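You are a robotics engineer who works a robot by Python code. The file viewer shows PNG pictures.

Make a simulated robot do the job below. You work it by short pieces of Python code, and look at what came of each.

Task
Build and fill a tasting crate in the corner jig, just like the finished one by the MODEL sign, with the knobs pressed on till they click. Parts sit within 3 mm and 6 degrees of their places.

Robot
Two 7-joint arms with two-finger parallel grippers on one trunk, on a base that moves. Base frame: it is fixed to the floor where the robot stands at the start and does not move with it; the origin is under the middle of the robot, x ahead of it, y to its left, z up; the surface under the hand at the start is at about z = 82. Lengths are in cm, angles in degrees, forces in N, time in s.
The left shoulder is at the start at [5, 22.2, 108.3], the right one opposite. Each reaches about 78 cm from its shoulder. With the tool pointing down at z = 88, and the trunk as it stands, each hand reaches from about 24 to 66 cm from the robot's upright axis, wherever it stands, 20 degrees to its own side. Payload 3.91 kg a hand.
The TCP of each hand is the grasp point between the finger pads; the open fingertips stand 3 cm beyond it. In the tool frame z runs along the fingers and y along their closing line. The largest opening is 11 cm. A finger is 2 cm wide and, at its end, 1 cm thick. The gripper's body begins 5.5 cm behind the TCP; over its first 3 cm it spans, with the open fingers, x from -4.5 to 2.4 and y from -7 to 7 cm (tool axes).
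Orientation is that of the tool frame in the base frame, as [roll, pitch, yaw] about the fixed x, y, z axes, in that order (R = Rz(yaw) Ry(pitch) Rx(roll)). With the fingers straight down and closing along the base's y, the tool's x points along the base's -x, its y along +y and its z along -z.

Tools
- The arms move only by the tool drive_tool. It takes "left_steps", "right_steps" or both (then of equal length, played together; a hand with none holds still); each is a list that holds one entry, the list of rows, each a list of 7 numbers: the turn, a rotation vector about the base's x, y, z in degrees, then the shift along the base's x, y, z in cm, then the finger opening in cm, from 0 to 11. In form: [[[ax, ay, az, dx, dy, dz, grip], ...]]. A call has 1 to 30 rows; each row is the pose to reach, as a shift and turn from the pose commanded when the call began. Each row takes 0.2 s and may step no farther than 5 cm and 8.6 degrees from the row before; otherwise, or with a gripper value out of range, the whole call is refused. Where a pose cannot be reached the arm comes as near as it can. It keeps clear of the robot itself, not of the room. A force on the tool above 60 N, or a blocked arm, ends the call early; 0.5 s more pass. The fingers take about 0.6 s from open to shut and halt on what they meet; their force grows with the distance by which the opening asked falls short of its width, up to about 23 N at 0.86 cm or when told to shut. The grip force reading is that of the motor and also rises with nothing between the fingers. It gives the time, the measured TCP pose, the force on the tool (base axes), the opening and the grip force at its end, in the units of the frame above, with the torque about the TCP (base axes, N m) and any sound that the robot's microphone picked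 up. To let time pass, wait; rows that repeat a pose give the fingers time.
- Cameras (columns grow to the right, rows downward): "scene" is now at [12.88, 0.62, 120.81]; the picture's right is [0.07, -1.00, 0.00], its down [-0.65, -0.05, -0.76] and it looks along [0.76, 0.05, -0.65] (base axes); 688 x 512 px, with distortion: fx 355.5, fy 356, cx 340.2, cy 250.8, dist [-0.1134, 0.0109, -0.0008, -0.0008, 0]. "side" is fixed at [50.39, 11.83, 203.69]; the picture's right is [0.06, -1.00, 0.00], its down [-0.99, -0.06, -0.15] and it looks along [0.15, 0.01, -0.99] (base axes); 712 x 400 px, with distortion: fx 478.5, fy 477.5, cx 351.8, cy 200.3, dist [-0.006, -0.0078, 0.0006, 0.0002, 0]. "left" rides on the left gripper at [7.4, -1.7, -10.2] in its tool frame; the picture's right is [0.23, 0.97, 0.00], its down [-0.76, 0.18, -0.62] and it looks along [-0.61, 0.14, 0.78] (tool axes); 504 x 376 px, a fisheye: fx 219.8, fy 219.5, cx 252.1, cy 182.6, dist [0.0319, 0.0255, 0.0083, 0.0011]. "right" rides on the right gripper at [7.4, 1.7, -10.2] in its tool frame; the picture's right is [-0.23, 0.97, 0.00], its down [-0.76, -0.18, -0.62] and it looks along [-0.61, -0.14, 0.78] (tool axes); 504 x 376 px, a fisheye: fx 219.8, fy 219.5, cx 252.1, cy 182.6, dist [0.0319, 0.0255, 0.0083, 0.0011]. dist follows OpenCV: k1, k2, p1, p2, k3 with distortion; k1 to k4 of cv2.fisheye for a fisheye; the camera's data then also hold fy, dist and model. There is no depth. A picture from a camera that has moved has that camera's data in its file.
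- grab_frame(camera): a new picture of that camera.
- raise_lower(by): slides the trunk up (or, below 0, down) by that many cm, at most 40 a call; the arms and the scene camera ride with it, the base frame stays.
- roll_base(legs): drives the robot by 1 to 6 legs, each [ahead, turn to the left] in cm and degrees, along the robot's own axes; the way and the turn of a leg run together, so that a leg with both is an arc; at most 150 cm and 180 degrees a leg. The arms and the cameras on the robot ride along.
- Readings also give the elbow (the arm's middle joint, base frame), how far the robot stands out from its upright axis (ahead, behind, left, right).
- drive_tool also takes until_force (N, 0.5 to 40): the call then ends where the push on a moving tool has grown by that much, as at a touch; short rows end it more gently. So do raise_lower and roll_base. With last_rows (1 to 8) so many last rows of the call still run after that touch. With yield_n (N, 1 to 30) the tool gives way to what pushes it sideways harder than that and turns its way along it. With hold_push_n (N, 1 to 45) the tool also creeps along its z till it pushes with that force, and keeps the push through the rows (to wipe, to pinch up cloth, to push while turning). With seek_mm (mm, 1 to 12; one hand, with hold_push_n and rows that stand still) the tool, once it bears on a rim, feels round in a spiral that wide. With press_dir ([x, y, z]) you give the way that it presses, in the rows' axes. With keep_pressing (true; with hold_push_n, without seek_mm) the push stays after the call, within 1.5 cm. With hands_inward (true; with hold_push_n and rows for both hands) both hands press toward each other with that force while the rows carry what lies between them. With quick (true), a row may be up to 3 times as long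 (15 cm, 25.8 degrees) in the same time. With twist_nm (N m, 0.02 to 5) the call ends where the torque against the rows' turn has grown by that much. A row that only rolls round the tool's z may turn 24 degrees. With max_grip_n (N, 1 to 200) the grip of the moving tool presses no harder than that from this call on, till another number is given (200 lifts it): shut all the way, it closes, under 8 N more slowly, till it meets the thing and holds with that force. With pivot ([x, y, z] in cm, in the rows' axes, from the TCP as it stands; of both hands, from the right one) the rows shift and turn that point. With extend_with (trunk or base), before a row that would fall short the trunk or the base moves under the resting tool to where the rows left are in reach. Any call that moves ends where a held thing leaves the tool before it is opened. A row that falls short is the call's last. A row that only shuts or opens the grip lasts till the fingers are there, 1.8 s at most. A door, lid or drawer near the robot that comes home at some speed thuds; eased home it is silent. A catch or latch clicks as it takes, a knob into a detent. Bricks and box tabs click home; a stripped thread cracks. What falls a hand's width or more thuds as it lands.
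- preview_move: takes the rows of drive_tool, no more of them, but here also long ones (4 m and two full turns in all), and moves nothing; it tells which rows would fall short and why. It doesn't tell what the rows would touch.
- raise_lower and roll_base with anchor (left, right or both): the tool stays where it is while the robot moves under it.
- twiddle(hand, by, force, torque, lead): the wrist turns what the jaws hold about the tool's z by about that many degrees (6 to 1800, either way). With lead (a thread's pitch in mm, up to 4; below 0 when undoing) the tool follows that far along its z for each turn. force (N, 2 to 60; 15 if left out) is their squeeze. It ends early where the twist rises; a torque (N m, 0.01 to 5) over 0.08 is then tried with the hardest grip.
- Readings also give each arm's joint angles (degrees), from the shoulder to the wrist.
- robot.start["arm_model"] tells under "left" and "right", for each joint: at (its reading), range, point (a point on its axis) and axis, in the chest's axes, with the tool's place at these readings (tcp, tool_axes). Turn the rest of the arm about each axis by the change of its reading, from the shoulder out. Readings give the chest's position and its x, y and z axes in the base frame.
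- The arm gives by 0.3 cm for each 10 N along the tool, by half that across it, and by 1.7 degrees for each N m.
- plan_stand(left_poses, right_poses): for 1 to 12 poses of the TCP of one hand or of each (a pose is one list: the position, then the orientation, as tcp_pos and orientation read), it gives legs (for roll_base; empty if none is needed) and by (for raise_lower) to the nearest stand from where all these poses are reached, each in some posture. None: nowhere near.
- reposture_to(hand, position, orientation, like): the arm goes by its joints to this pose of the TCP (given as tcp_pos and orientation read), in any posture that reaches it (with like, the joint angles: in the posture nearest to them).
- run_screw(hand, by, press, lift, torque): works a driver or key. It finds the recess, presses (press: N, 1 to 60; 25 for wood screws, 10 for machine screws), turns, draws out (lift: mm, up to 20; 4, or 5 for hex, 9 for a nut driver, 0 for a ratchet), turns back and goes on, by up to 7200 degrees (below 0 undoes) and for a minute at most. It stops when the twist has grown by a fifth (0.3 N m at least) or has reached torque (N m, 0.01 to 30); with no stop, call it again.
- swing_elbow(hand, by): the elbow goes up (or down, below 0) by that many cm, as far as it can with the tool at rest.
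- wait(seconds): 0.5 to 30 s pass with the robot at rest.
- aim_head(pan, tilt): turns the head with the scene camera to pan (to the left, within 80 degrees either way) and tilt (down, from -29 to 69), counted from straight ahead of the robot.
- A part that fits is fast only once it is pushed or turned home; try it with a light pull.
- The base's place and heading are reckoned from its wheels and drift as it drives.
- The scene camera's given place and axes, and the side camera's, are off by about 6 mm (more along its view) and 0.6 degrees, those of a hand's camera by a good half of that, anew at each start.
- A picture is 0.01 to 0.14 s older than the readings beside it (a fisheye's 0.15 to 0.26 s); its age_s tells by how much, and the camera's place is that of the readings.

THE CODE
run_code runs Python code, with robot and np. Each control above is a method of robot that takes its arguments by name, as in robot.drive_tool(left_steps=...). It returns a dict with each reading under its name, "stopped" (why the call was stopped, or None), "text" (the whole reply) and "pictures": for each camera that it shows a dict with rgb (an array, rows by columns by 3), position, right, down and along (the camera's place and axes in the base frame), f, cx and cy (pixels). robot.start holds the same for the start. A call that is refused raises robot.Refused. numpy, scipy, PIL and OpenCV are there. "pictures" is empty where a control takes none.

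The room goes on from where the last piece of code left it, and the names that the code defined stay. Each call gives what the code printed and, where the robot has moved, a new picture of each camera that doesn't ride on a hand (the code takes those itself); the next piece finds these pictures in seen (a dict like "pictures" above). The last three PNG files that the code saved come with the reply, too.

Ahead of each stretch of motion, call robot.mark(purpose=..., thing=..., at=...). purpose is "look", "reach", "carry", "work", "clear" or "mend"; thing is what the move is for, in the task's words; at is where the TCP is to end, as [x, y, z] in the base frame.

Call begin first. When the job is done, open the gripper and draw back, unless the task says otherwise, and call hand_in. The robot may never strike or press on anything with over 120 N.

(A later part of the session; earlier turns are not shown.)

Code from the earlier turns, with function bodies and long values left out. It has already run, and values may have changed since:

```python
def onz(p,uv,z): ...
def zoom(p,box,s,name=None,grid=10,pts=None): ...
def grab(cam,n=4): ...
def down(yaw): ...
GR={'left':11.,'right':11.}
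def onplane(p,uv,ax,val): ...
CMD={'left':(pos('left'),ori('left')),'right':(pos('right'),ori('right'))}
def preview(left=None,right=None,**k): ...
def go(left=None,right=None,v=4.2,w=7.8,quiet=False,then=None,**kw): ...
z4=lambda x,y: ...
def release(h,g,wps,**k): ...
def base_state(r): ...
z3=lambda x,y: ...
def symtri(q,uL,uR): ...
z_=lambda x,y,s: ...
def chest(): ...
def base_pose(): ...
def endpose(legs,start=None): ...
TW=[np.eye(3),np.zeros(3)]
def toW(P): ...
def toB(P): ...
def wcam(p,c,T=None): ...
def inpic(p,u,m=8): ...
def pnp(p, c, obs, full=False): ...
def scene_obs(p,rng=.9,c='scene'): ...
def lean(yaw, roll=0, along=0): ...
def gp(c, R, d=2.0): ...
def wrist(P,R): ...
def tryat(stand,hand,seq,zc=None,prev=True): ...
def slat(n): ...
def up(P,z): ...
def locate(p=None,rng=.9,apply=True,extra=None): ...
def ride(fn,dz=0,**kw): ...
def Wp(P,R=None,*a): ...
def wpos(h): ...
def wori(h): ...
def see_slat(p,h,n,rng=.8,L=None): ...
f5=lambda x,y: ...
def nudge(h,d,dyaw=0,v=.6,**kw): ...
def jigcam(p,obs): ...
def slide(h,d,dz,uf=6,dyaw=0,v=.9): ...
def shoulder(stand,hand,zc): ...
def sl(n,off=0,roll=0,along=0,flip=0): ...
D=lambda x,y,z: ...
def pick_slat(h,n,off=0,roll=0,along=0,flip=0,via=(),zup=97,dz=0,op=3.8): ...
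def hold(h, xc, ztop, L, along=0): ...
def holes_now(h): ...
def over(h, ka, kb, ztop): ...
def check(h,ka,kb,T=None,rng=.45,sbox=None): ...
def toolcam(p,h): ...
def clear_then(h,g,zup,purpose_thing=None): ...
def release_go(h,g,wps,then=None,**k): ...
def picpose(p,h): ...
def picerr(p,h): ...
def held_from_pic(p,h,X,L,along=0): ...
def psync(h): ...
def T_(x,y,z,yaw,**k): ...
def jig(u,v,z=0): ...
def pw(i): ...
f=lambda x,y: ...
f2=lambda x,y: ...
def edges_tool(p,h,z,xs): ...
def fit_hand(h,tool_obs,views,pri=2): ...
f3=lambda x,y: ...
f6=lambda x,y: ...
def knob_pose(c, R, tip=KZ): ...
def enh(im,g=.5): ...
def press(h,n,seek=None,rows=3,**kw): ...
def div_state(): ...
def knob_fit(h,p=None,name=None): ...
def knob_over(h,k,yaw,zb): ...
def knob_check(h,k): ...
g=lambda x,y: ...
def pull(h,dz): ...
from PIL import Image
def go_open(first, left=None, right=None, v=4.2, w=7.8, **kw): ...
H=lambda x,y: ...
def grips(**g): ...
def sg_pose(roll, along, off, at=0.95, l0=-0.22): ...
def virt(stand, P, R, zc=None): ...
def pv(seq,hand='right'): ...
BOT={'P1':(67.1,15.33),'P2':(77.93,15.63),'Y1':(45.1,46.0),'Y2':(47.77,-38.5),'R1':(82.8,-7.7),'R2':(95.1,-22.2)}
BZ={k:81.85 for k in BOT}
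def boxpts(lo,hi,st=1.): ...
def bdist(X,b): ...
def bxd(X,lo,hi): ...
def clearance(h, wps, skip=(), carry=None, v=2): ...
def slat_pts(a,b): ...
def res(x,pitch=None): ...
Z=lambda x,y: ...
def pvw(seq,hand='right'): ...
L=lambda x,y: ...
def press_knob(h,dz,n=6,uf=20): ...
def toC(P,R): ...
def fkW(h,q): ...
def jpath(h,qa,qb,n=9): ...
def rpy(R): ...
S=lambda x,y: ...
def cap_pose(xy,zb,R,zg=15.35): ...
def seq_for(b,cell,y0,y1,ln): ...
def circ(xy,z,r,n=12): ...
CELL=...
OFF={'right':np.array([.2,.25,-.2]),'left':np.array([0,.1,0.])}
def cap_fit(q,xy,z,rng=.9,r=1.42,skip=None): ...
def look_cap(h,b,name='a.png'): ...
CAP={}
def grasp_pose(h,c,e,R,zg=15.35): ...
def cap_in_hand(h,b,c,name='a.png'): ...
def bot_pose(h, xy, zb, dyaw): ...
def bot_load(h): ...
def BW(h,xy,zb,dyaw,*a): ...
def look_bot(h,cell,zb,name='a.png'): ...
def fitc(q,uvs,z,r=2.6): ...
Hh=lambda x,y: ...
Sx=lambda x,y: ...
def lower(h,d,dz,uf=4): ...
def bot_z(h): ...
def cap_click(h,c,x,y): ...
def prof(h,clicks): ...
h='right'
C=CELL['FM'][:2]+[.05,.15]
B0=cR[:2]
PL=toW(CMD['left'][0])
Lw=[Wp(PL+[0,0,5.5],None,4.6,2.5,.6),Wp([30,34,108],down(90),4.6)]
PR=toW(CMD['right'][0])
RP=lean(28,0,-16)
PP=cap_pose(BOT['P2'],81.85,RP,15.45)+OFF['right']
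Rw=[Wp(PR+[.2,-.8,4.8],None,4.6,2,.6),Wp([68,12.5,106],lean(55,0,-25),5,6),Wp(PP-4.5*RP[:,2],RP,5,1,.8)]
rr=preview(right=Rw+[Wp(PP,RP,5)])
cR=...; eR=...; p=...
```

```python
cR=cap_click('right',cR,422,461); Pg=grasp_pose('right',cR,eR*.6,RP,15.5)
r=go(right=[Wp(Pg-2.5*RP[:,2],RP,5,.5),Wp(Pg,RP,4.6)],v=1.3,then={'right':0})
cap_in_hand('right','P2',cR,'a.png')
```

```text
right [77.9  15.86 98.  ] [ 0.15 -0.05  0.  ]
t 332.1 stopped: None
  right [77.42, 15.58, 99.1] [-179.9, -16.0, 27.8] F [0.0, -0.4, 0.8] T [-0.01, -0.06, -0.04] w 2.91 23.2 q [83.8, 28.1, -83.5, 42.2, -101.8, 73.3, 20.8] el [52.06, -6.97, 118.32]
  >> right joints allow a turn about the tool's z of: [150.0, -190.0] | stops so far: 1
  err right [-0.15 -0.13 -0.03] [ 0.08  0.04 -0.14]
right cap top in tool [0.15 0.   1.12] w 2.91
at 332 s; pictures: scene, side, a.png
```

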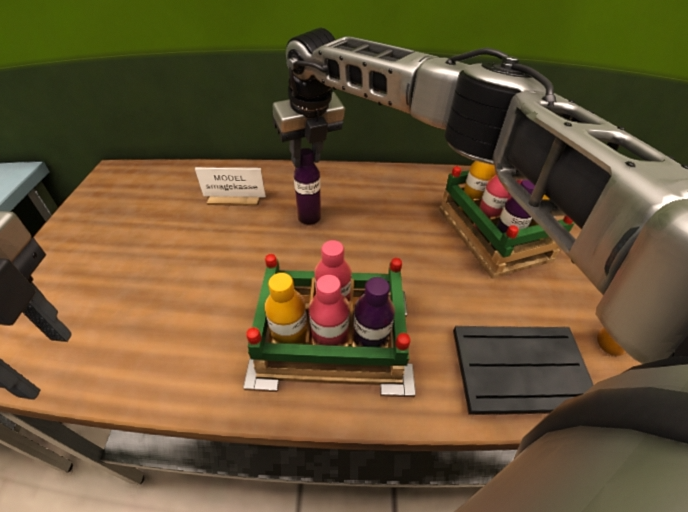

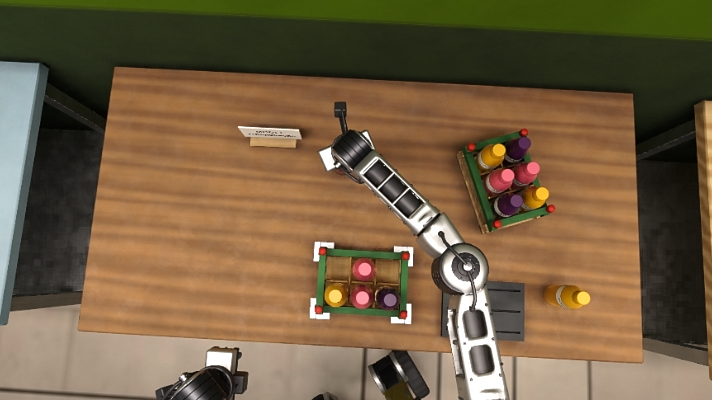

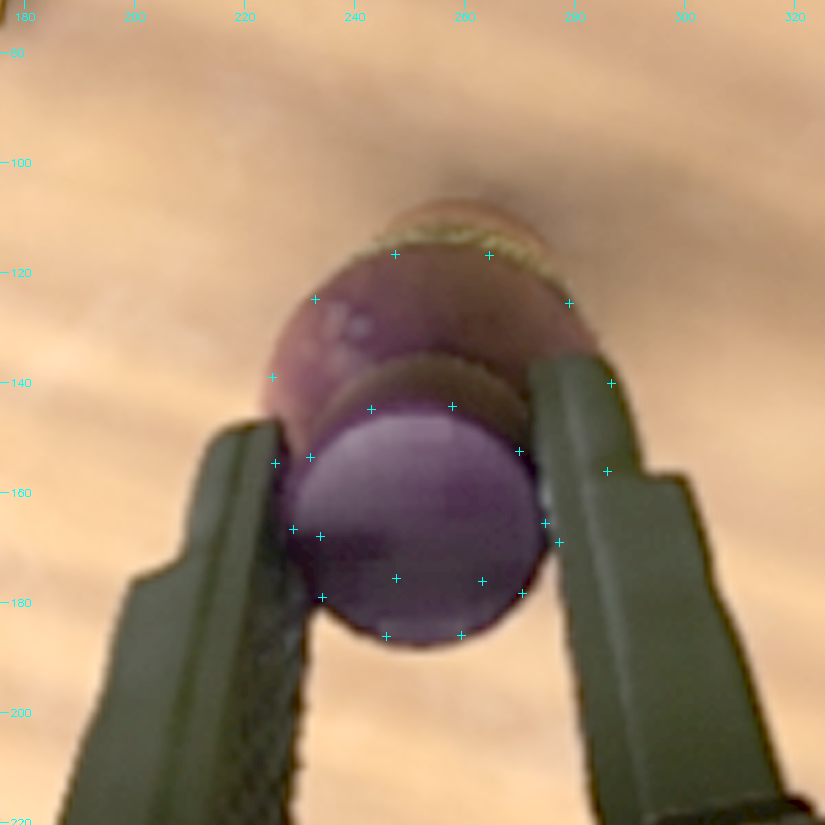

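```python
CAP['right']['t']=CAP['right']['t']+[-.05,0,0]
h='right'; C=CELL['FL'][:2]+[.0,.2]; B0=cR[:2]
Rw=[BW(h,B0,84,0,1,.45),BW(h,B0+[-2,0],94.6,6,5),BW(h,C+[1.5,.25],94.6,68,1.5),BW(h,C,92.6,70,1,.5)]
clearance(h,Rw,skip=('P2',),carry=bot_load(h)); rr=preview(right=Rw+[BW(h,C,83,70)])
if 'every row' in rr['text']:
    robot.mark(purpose='carry',thing='purple bottle',at=list(Rw[-1][0]))
    r=go(right=Rw,v=3.6); p,q,ph,qh,box=look_bot(h,'FL',92.6)
```

```text
{'crate': (np.float64(0.0), 'load', [52.0, 15.0, 111.0]), 'R2': (np.float64(1.0), 'load', [51.0, 15.0, 110.0]), 'Y1': (np.float64(0.8), 'load', [51.0, 15.0, 110.0]), 'R1': (np.float64(3.4), 'load', [51.0, 15.0, 110.0])}
17 rows: every row is in reach
t 335.4 stopped: None
  right [51.46, 14.95, 109.61] [-180.0, -16.0, 97.9] F [0.4, 0.8, -3.7] T [-0.05, -0.02, 0.0] w 2.91 22.7 q [88.7, 50.5, -75.6, 109.7, -85.0, 86.9, -4.4] el [51.67, -18.46, 121.3]
  >> right joints allow a turn about the tool's z of: [170.0, -160.0] | stops so far: 1
  err right [-0.03 -0.07 -0.19] [ 0.   -0.24 -0.  ]
cap by pose - cell [ 0.08  0.15 -0.57] (array([ 0.08, -0.06, -0.37]), array([ 0.13, -0.2 , -0.1 ])) (np.int64(243), np.int64(206), np.int64(333), np.int64(316))
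at 335 s; pictures: scene, side, a.png, b.png, c.png
```

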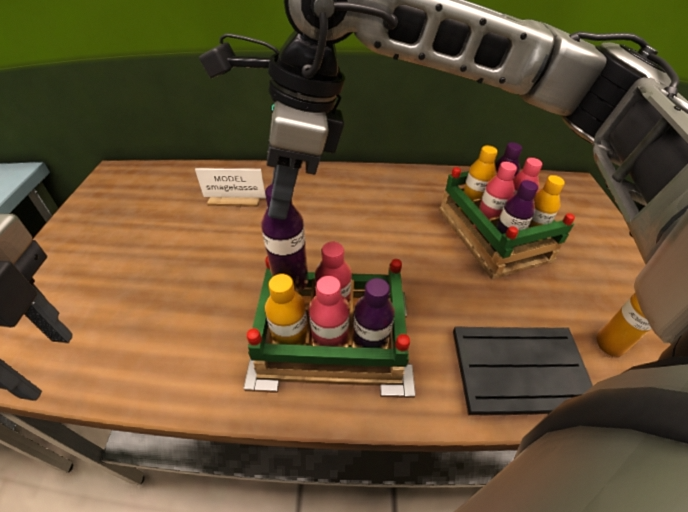

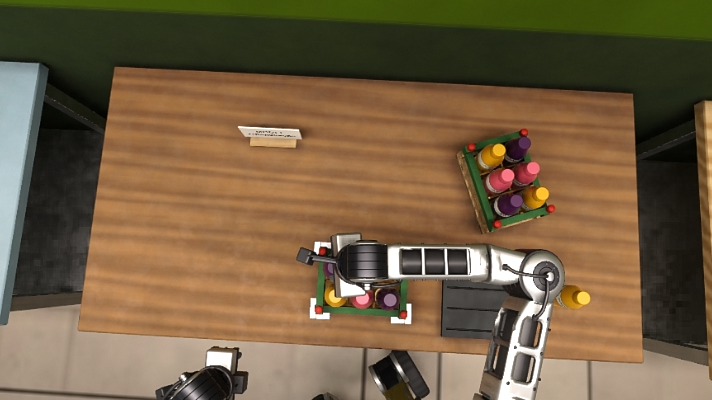

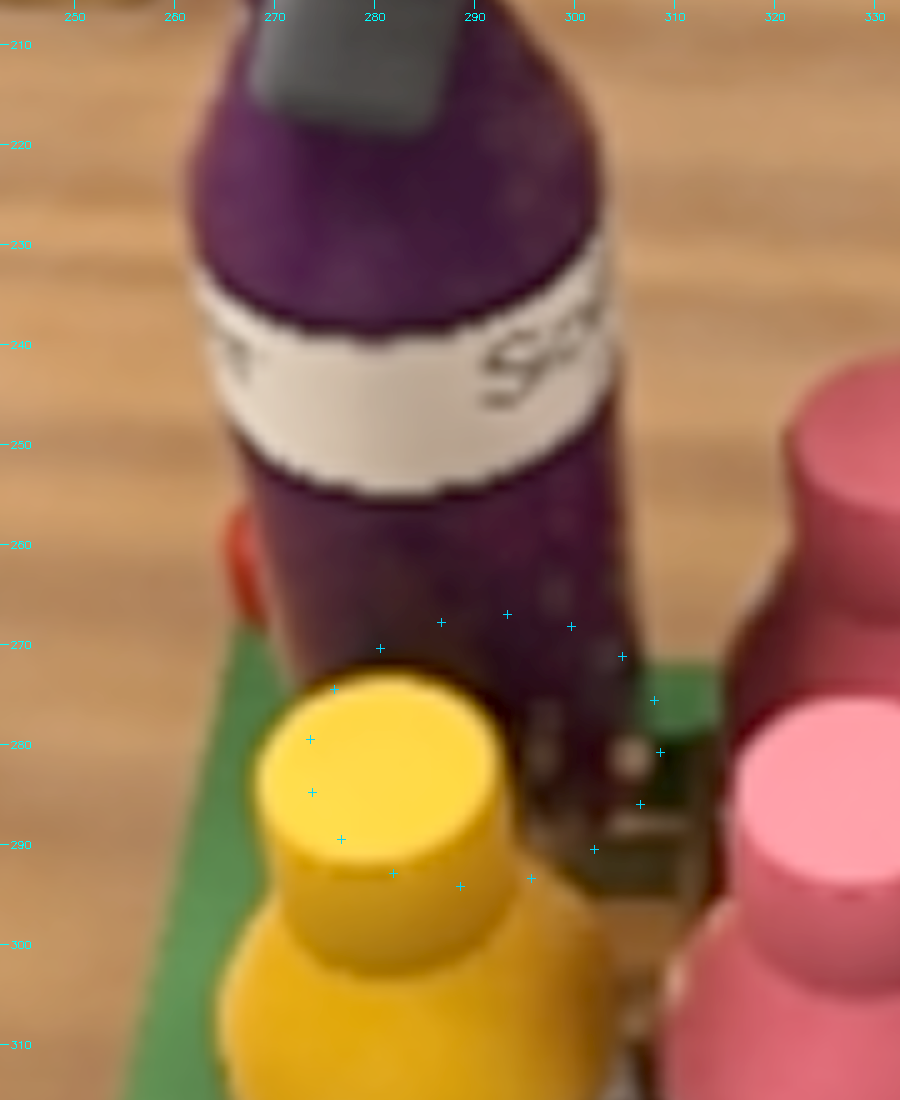

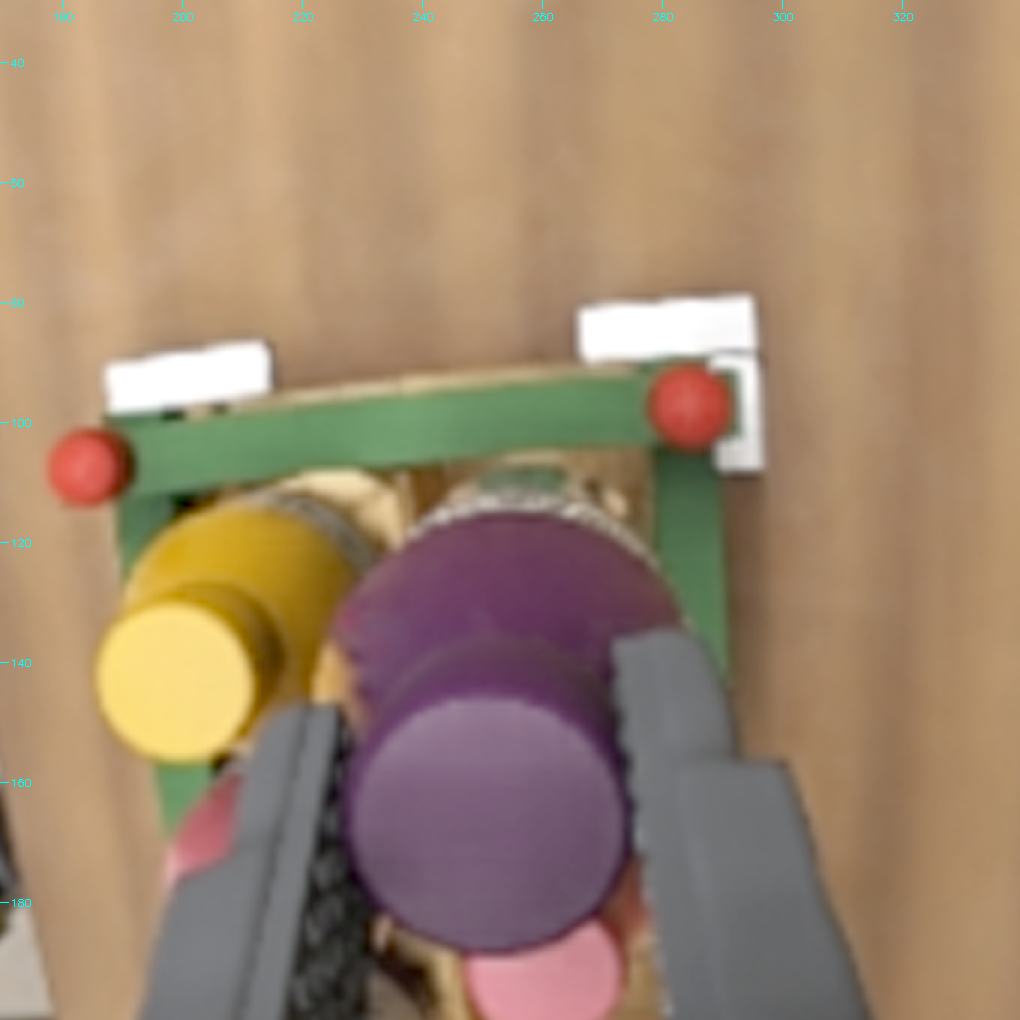

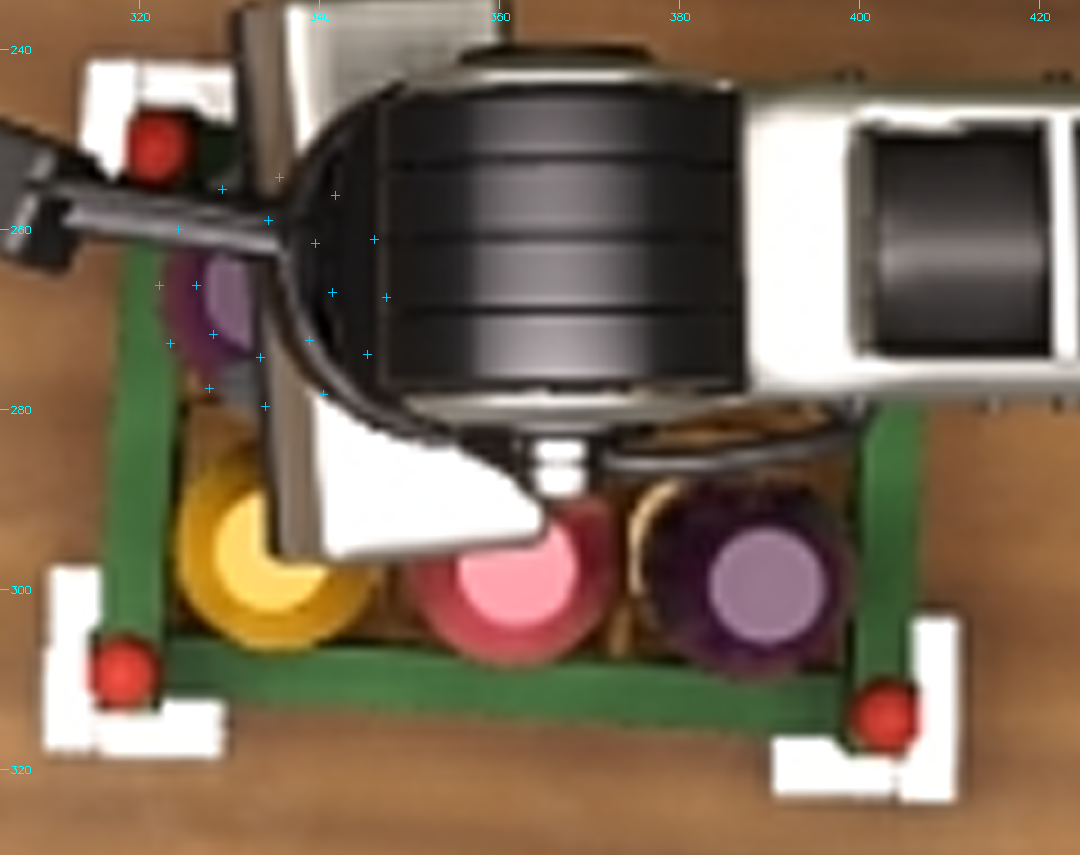

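```python
zb=92.6-.25
print('hand bottom',fitc(qh,[Hh(*u) for u in[(450,497),(485,468),(535,454),(585,468),(622,500)]],zb-.2))
print('hand label top',fitc(qh,[Hh(*u) for u in[(405,548),(455,521),(520,510),(590,526),(648,570)]],zb-.2+10.6))
for n,u,z in[('long',(403,490),90.1),('green in',(656,490),89.6),('green out',(720,520),89.6),('short in',(520,452),91.8),('short out',(480,383),91.8)]: print(n,onz(qh,Hh(*u),z-.2))
print('knobs',onz(qh,Hh(90,468),92.5),onz(qh,Hh(691,406),92.5))
print('scene label',fitc(q,[Sx(*u) for u in[(235,435),(300,482),(400,497),(500,478),(600,405)]],zb+8.2),CELL['FL'])
```

```text
hand bottom (array([51.29, 15.54]), array([-0.07,  0.  ,  0.08,  0.01, -0.07]))
hand label top (array([51.37, 15.36]), array([-0.01, -0.  ,  0.02,  0.01, -0.02]))
long [[48.26 17.51 89.9 ]]
green in [[54.18 17.03 89.4 ]]
green out [[55.67 16.23 89.4 ]]
short in [[51.16 18.25 91.6 ]]
short out [[50.41 19.85 91.6 ]]
knobs [[41.64 19.   92.5 ]] [[54.88 19.04 92.5 ]]
scene label (array([51.37, 15.3 ]), array([ 0.03,  0.01, -0.03, -0.02,  0.05])) [51.34 15.15  0.  ]
at 335 s; pictures: none, as the robot has not moved
```

```python
r=lower('right',(-.02,-.06),9.6); bot_z('right')
p=grab('scene',8); Image.fromarray(enh(zoom(p,(235,190,425,395),6,None,20),.8)).save('a.png')
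```

```text
t 340.3 stopped: None
  right [51.26, 14.81, 100.2] [180.0, -16.0, 97.8] F [1.6, -0.4, 0.5] T [-0.04, -0.21, -0.01] w 2.91 22.7 q [79.2, 51.8, -82.2, 111.3, -95.1, 75.7, -5.1] el [51.63, -19.31, 117.81]
  >> right joints allow a turn about the tool's z of: [170.0, -160.0] | stops so far: 1
  err right [-0.21 -0.15 -0.  ] [ 0.   -0.24 -0.1 ]
cap [51.39 15.37 99.06] bottom z 82.91488377389452
at 340 s; pictures: scene, side, a.png
```

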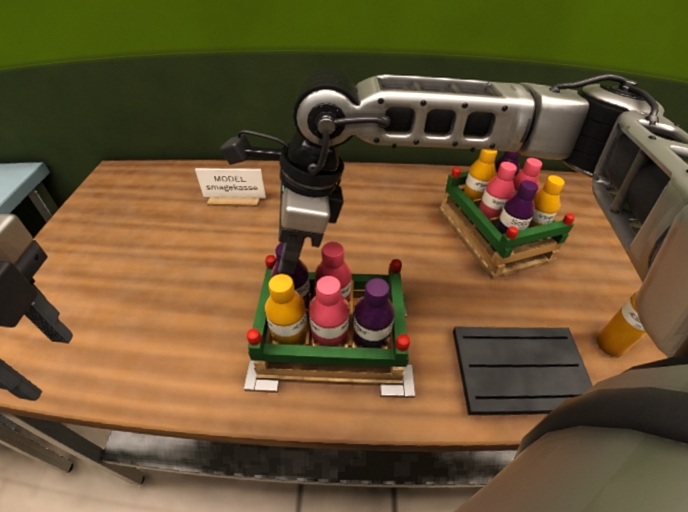

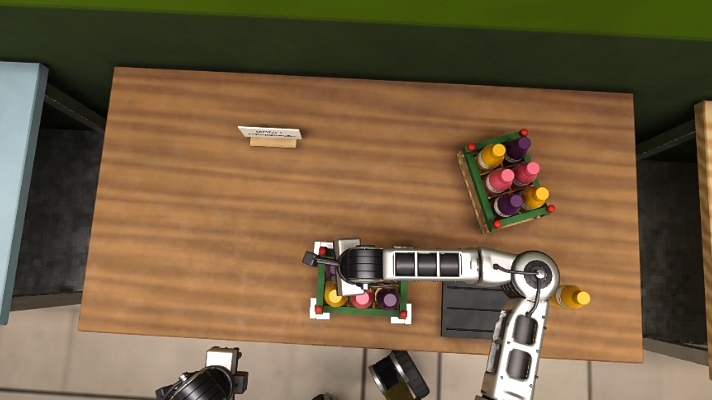

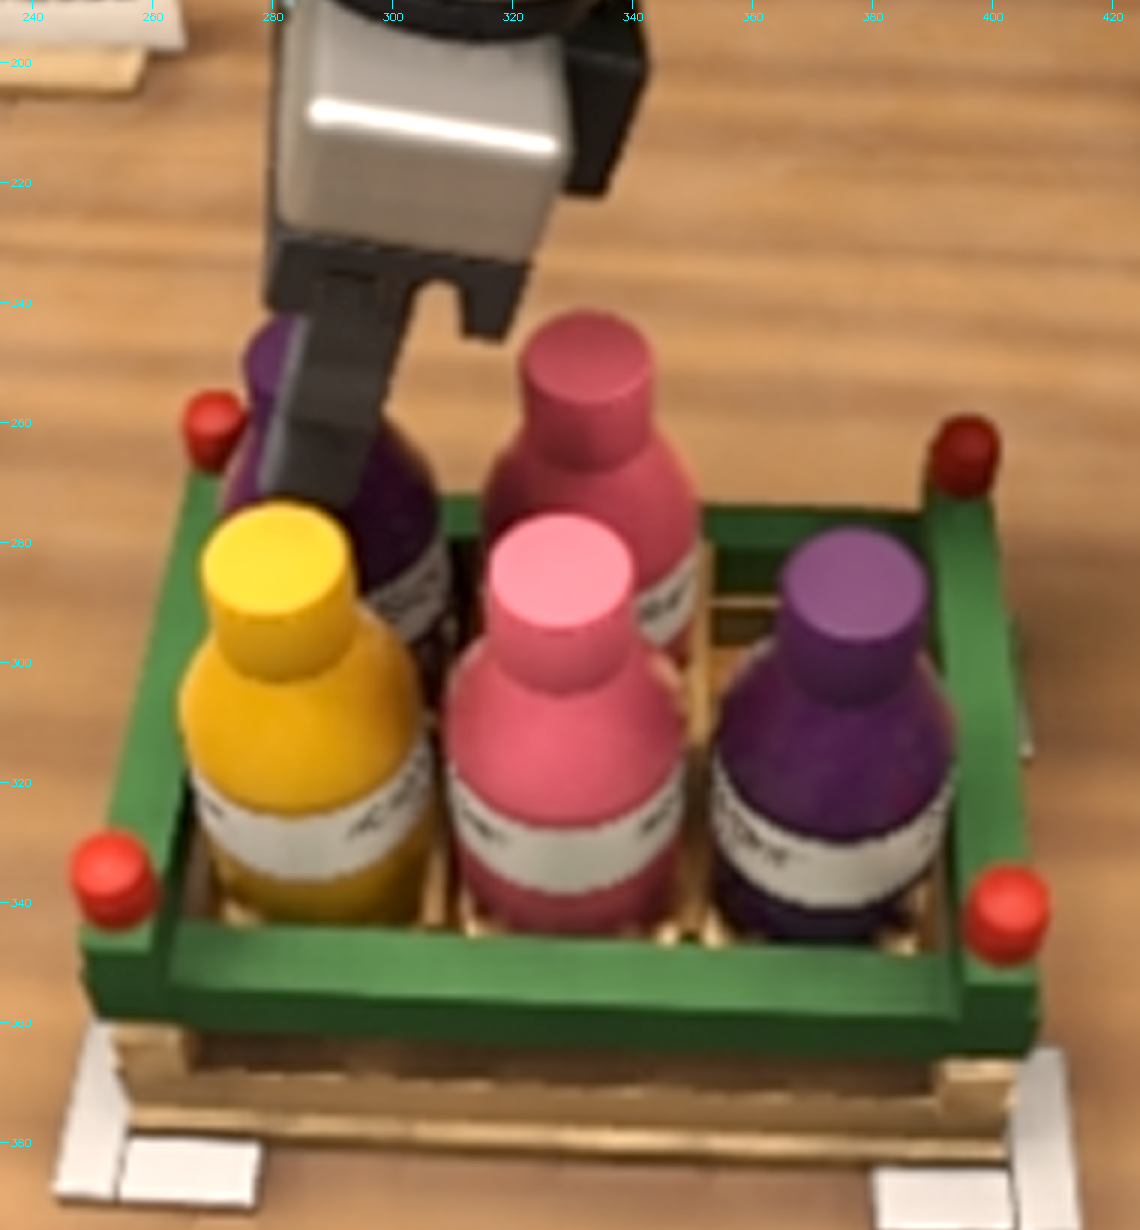

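```python
BOT['P2']=tuple(CELL['FL'][:2]); BZ['P2']=83.04
psync('right'); PR=toW(CMD['right'][0]); Rr=TW[0]@CMD['right'][1]
RP=down(75); PP=cap_pose(BOT['Y2'],81.85,RP,15.45)+OFF['right']
Rw=[Wp(PR-5.5*Rr[:,2],None,4.6,2,.6),Wp([49.5,-10,106],lean(85,0,-6),5,6),Wp(PP+[0,3,6.5],RP,5,2.5),Wp(PP+[0,0,4.5],RP,5,1,.7)]
back=[Wp(PP,RP,5,.1),Wp(PP+[0,1,12.7],RP,5,5),Wp([51.4,2,111.8],down(17),5,1.5),Wp([51.4,3.2,100.3],down(17),5)]
GR['right']=4.4; clearance('right',Rw+[Wp(PP,RP,5)]); rr=preview(right=Rw+[Wp(PP,RP,5)]); r2=preview(right=Rw+back); GR['right']=0.
if 'every row' in rr['text'] and 'every row' in r2['text']:
    robot.mark(purpose='reach',thing='yellow bottle',at=list(toB(PP)))
    r=go_open({'right':4.4},right=Rw); cR,eR=look_cap('right','Y2','a.png')
```

```text
{'P2': (np.float64(0.6), 'fing', [51.0, 15.0, 100.0]), 'Y1': (np.float64(1.1), 'fing', [51.0, 15.0, 101.0]), 'R1': (np.float64(3.1), 'fing', [51.0, 10.0, 105.0]), 'R2': (np.float64(3.1), 'fing', [51.0, 10.0, 105.0]), 'crate': (np.float64(3.7), 'fing', [51.0, 15.0, 100.0]), 'P1': (np.float64(3.2), 'fing', [51.0, 4.0, 106.0]), 'Y2': (np.float64(1.0), 'fing', [48.0, -38.0, 99.0])}
18 rows: every row is in reach
33 rows: every row is in reach
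t 344.7 stopped: None
  right [47.87, -38.49, 103.52] [-179.4, -0.2, 75.1] F [0.6, -0.7, -0.8] T [0.0, -0.01, -0.05] w 4.98 0.0 q [85.8, 134.7, -85.8, 110.2, -86.5, 90.5, -65.5] el [19.53, -41.53, 122.26]
  >> right joints allow a turn about the tool's z of: [240.0, -100.0] | stops so far: 1
  err right [-0.05 -0.31 -0.08] [0.35 0.53 0.13]
right Y2 cap [ 48.01 -38.25  98.  ] minus map [0.24 0.25] score 9.5 err [-0.03 -0.19 -0.23]
at 345 s; pictures: scene, side, a.png
```

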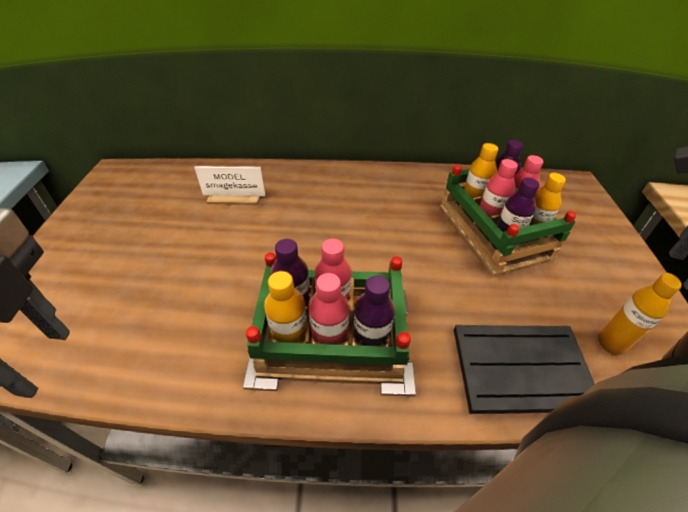

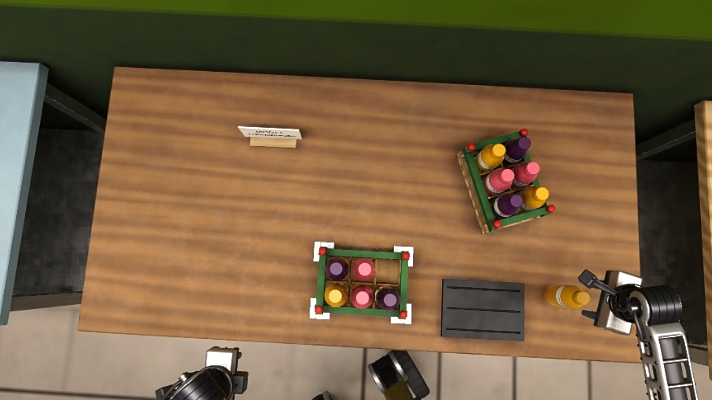

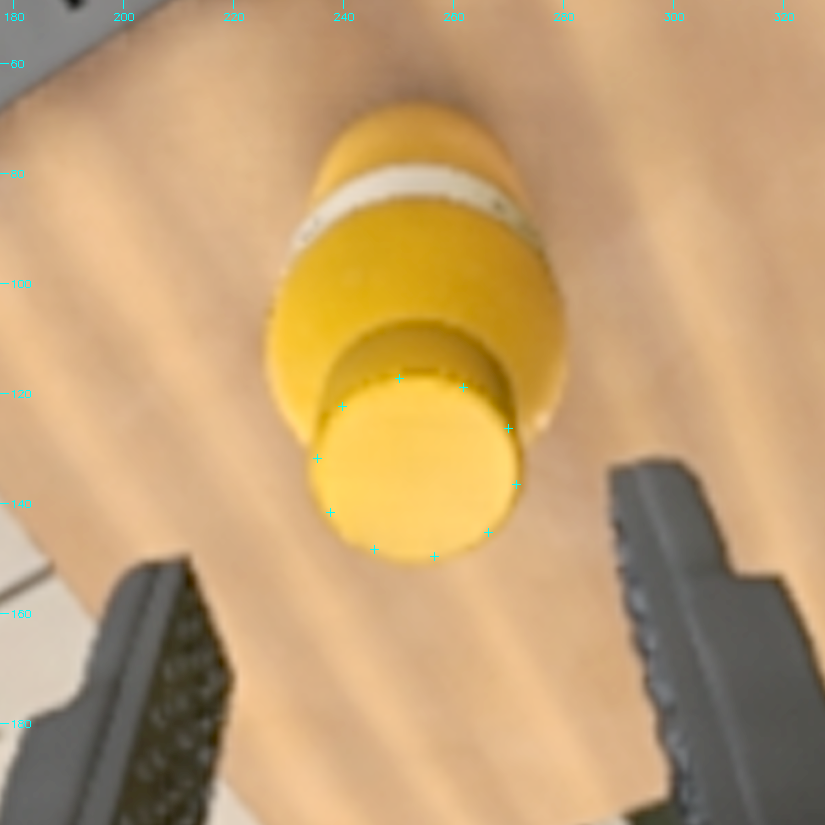

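```python
cR=cap_click('right',cR,416,467)-.2*RP[:,0]; Pg=grasp_pose('right',cR,eR*.8,RP,15.45)
r=go(right=[Wp(Pg+[0,0,2.5],RP,5,.5),Wp(Pg,RP,4.6)],v=1.3,then={'right':0})
cap_in_hand('right','Y2',cR,'a.png'); print(CAP['right']['S'][:,2])
```

```text
right [ 48.02 -38.2   98.  ] [0.01 0.05 0.  ]
t 346.6 stopped: None
  right [47.98, -38.36, 99.24] [-179.4, -0.1, 75.1] F [-0.1, 0.8, -0.2] T [0.04, -0.01, -0.03] w 2.92 23.1 q [89.0, 133.9, -95.7, 110.0, -91.2, 84.2, -65.1] el [19.54, -41.56, 121.63]
  >> right joints allow a turn about the tool's z of: [230.0, -100.0] | stops so far: 1
  err right [-0.06 -0.15  0.  ] [0.25 0.55 0.13]
right cap top in tool [0.05 0.   1.21] w 2.92
[ 0.   -0.01 -1.  ]
at 347 s; pictures: scene, side, a.png
```

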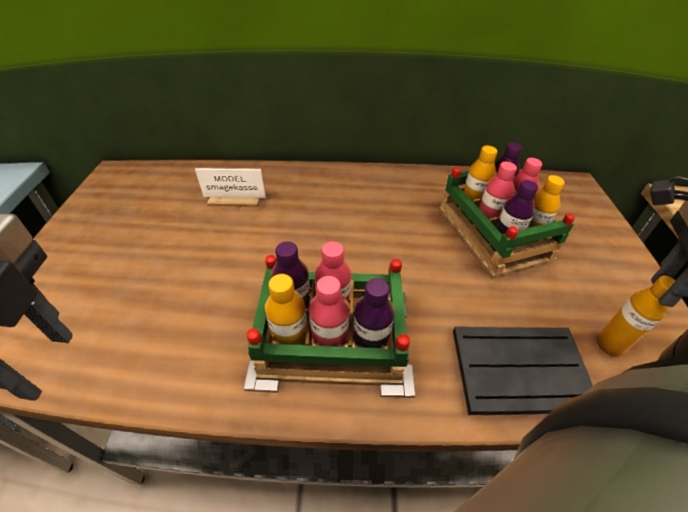

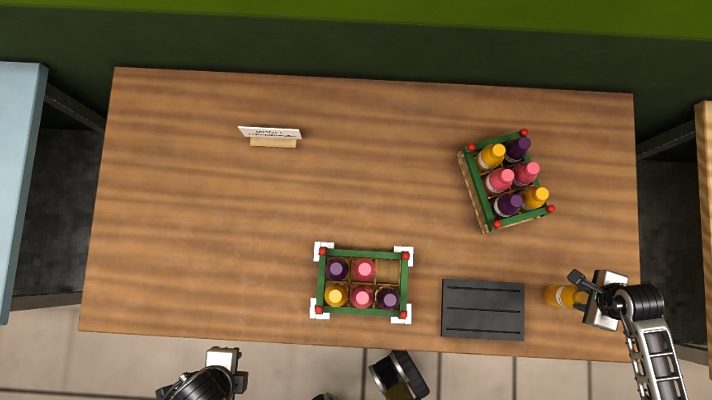

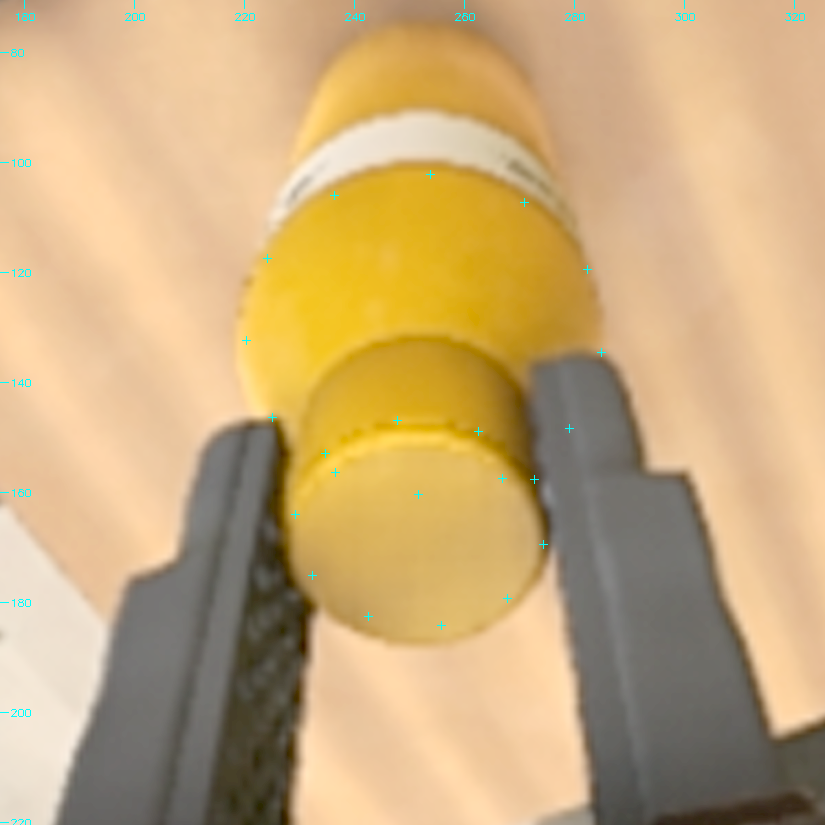

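```python
CAP['right']['S']=down(75.3).T; CAP['right']['t']=CAP['right']['t']+[-.08,0,0]
h='right'; C=CELL['FR'][:2]+[.05,.22]; B0=cR[:2]
Rw=[BW(h,B0,84,0,1,.45),BW(h,B0+[.6,4],94.3,-5,6),BW(h,C+[.35,-8],94.8,-52,4),BW(h,C+[.25,-1.3],94.6,-61,1.3,.8),BW(h,C,92.6,-62,1,.5)]
clearance(h,Rw,skip=('Y2',),carry=bot_load(h)); rr=preview(right=Rw+[BW(h,C,83,-62)])
if 'every row' in rr['text']:
    robot.mark(purpose='carry',thing='yellow bottle',at=list(Rw[-1][0]))
    r=go(right=Rw,v=3.6); p,q,ph,qh,box=look_bot(h,'FR',92.6)
```

```text
{'crate': (np.float64(0.0), 'load', [52.0, 3.0, 111.0]), 'P1': (np.float64(0.9), 'load', [51.0, 3.0, 110.0]), 'R1': (np.float64(3.2), 'load', [51.0, 3.0, 110.0]), 'R2': (np.float64(0.6), 'load', [51.0, 3.0, 110.0])}
18 rows: every row is in reach
t 350.6 stopped: None
  right [51.43, 3.15, 109.97] [-179.7, 0.0, 13.1] F [0.3, -0.3, -3.2] T [-0.03, 0.01, 0.01] w 2.91 23.5 q [85.9, 62.8, -69.1, 119.1, -82.9, 105.6, 77.7] el [49.66, -24.48, 120.94]
  >> right joints allow a turn about the tool's z of: [90.0, -250.0] | stops so far: 1
  err right [-0.05 -0.26  0.01] [ 0.29  0.07 -0.17]
cap by pose - cell [-0.07  0.21 -0.36] (array([-0.12, -0.01, -0.16]), array([0.41, 0.12, 0.04])) (np.int64(329), np.int64(208), np.int64(419), np.int64(318))
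at 351 s; pictures: scene, side, a.png, b.png, c.png
```

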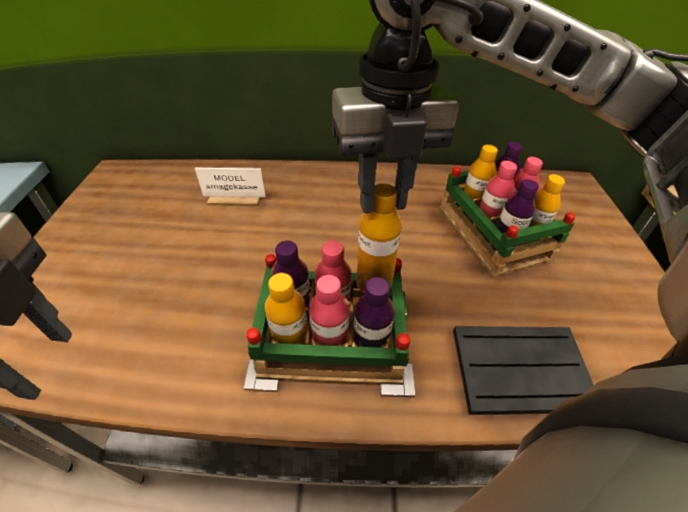

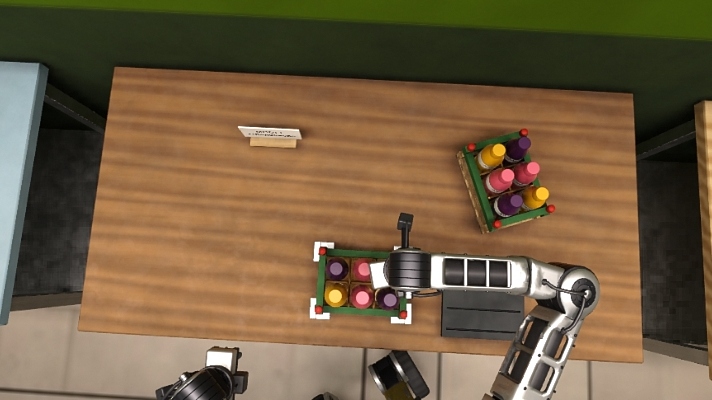

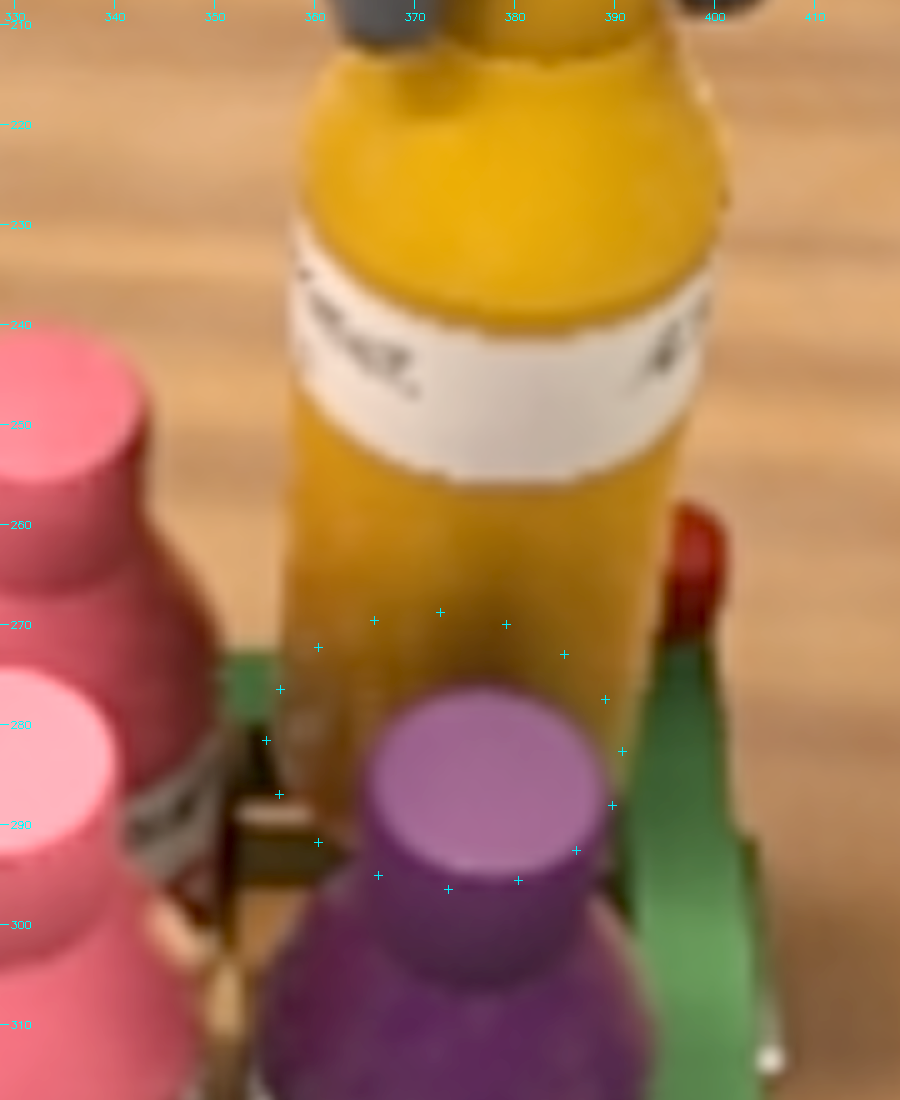

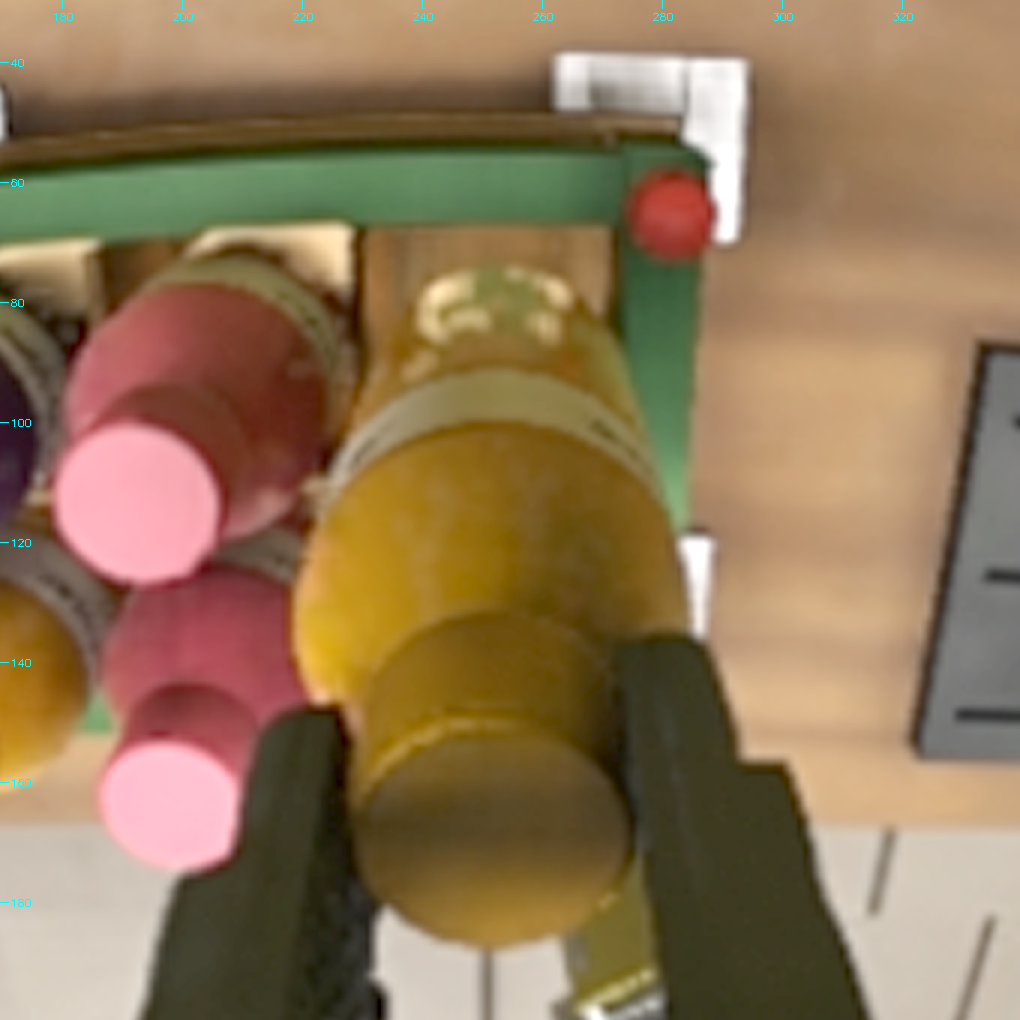

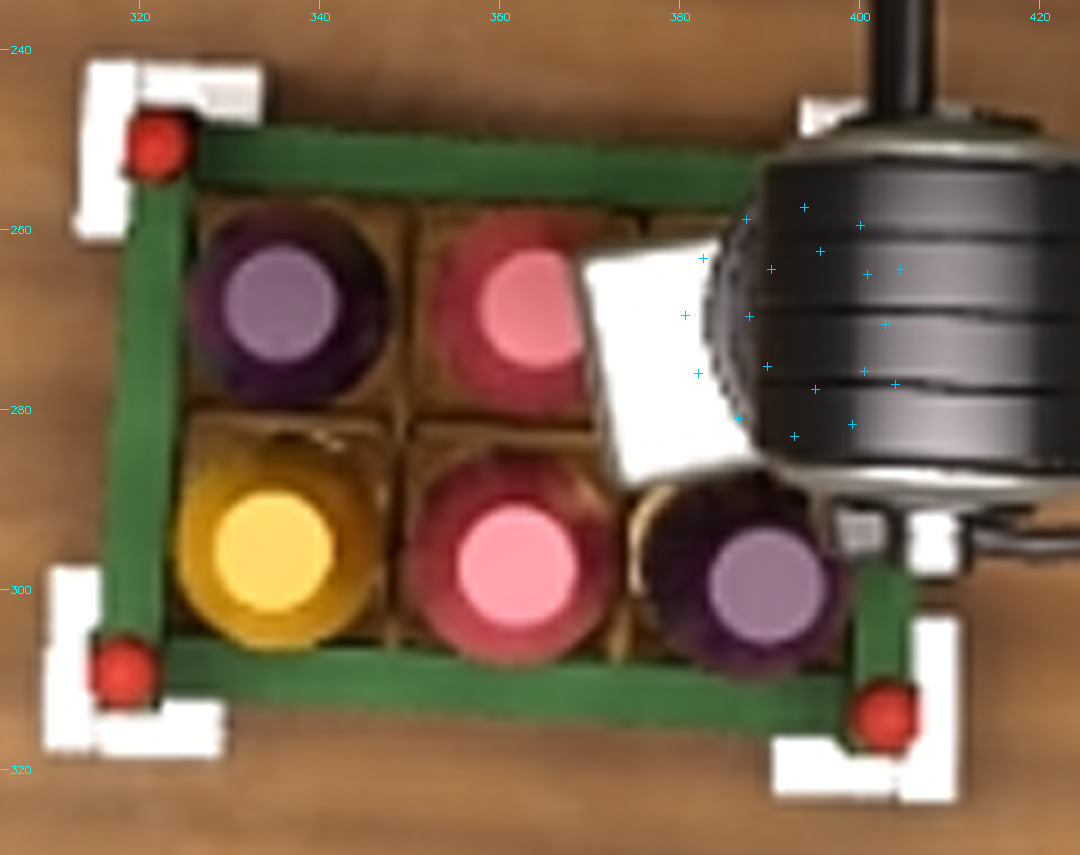

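```python
zb=92.6-.1
print('hand bottom',fitc(qh,[Hh(*u) for u in[(385,335),(432,279),(497,262),(565,280),(612,335)]],zb-.2))
print('hand label lo',fitc(qh,[Hh(*u) for u in[(345,447),(410,386),(497,366),(585,388),(648,450)]],zb-.2+8.2))
for n,u,z in[('div R',(360,260),90.1),('green in',(500,225),89.6),('green out',(500,150),89.6),('short in',(626,290),91.8),('short out',(703,300),91.8)]: print(n,onz(qh,Hh(*u),z-.2))
print('knob',onz(qh,Hh(671,214),92.5))
print('scene label',fitc(q,[Sx(*u) for u in[(320,412),(400,465),(500,484),(600,470),(680,420)]],zb+8.2),CELL['FR'])
print('scene sides',onplane(q,Sx(276,735),0,51.6),onplane(q,Sx(634,740),0,51.1))
```

```text
hand bottom (array([51.35,  3.39]), array([-0.03,  0.02, -0.  ,  0.01, -0.02]))
hand label lo (array([51.34,  3.39]), array([ 0.03, -0.  , -0.03,  0.  ,  0.03]))
div R [[53.57  6.46 89.9 ]]
green in [[54.25  3.38 89.4 ]]
green out [[55.94  3.39 89.4 ]]
short in [[53.26  0.74 91.6 ]]
short out [[53.1 -0.9 91.6]]
knob [[55.05 -0.01 92.5 ]]
scene label (array([51.44,  3.03]), array([ 0.06,  0.  , -0.05, -0.02,  0.07])) [51.32  3.11  0.  ]
scene sides [[51.6   5.56 92.39]] [[51.1   0.41 93.13]]
at 351 s; pictures: none, as the robot has not moved
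```

```python
r=lower('right',(.02,.12),9.7); bot_z('right')
p=grab('scene',8); Image.fromarray(enh(zoom(p,(235,190,425,395),6,None,20),.8)).save('a.png')
```

```text
t 356.2 stopped: stopped in row 22 (right hand): the force on the tool changed by as much as was asked; the commanded pose now lies on the row's line, as far along as the tool got
  right [51.43, 3.3, 100.54] [-179.6, 0.1, 13.3] F [0.7, 0.3, -2.5] T [0.0, -0.05, -0.01] w 2.91 23.0 q [74.0, 64.5, -74.8, 121.0, -95.3, 93.7, 76.0] el [49.08, -25.43, 117.46]
  >> right joints allow a turn about the tool's z of: [90.0, -240.0] | stops so far: 1 | stopped in row 22 (right hand): the force on the tool changed by as much as was asked; the commanded pose now lies on the row's line, as far along as the tool got
  err right [0. 0. 0.] [0. 0. 0.]
cap [51.25  3.27 99.24] bottom z 83.08936438504212
at 356 s; pictures: scene, side, a.png
```

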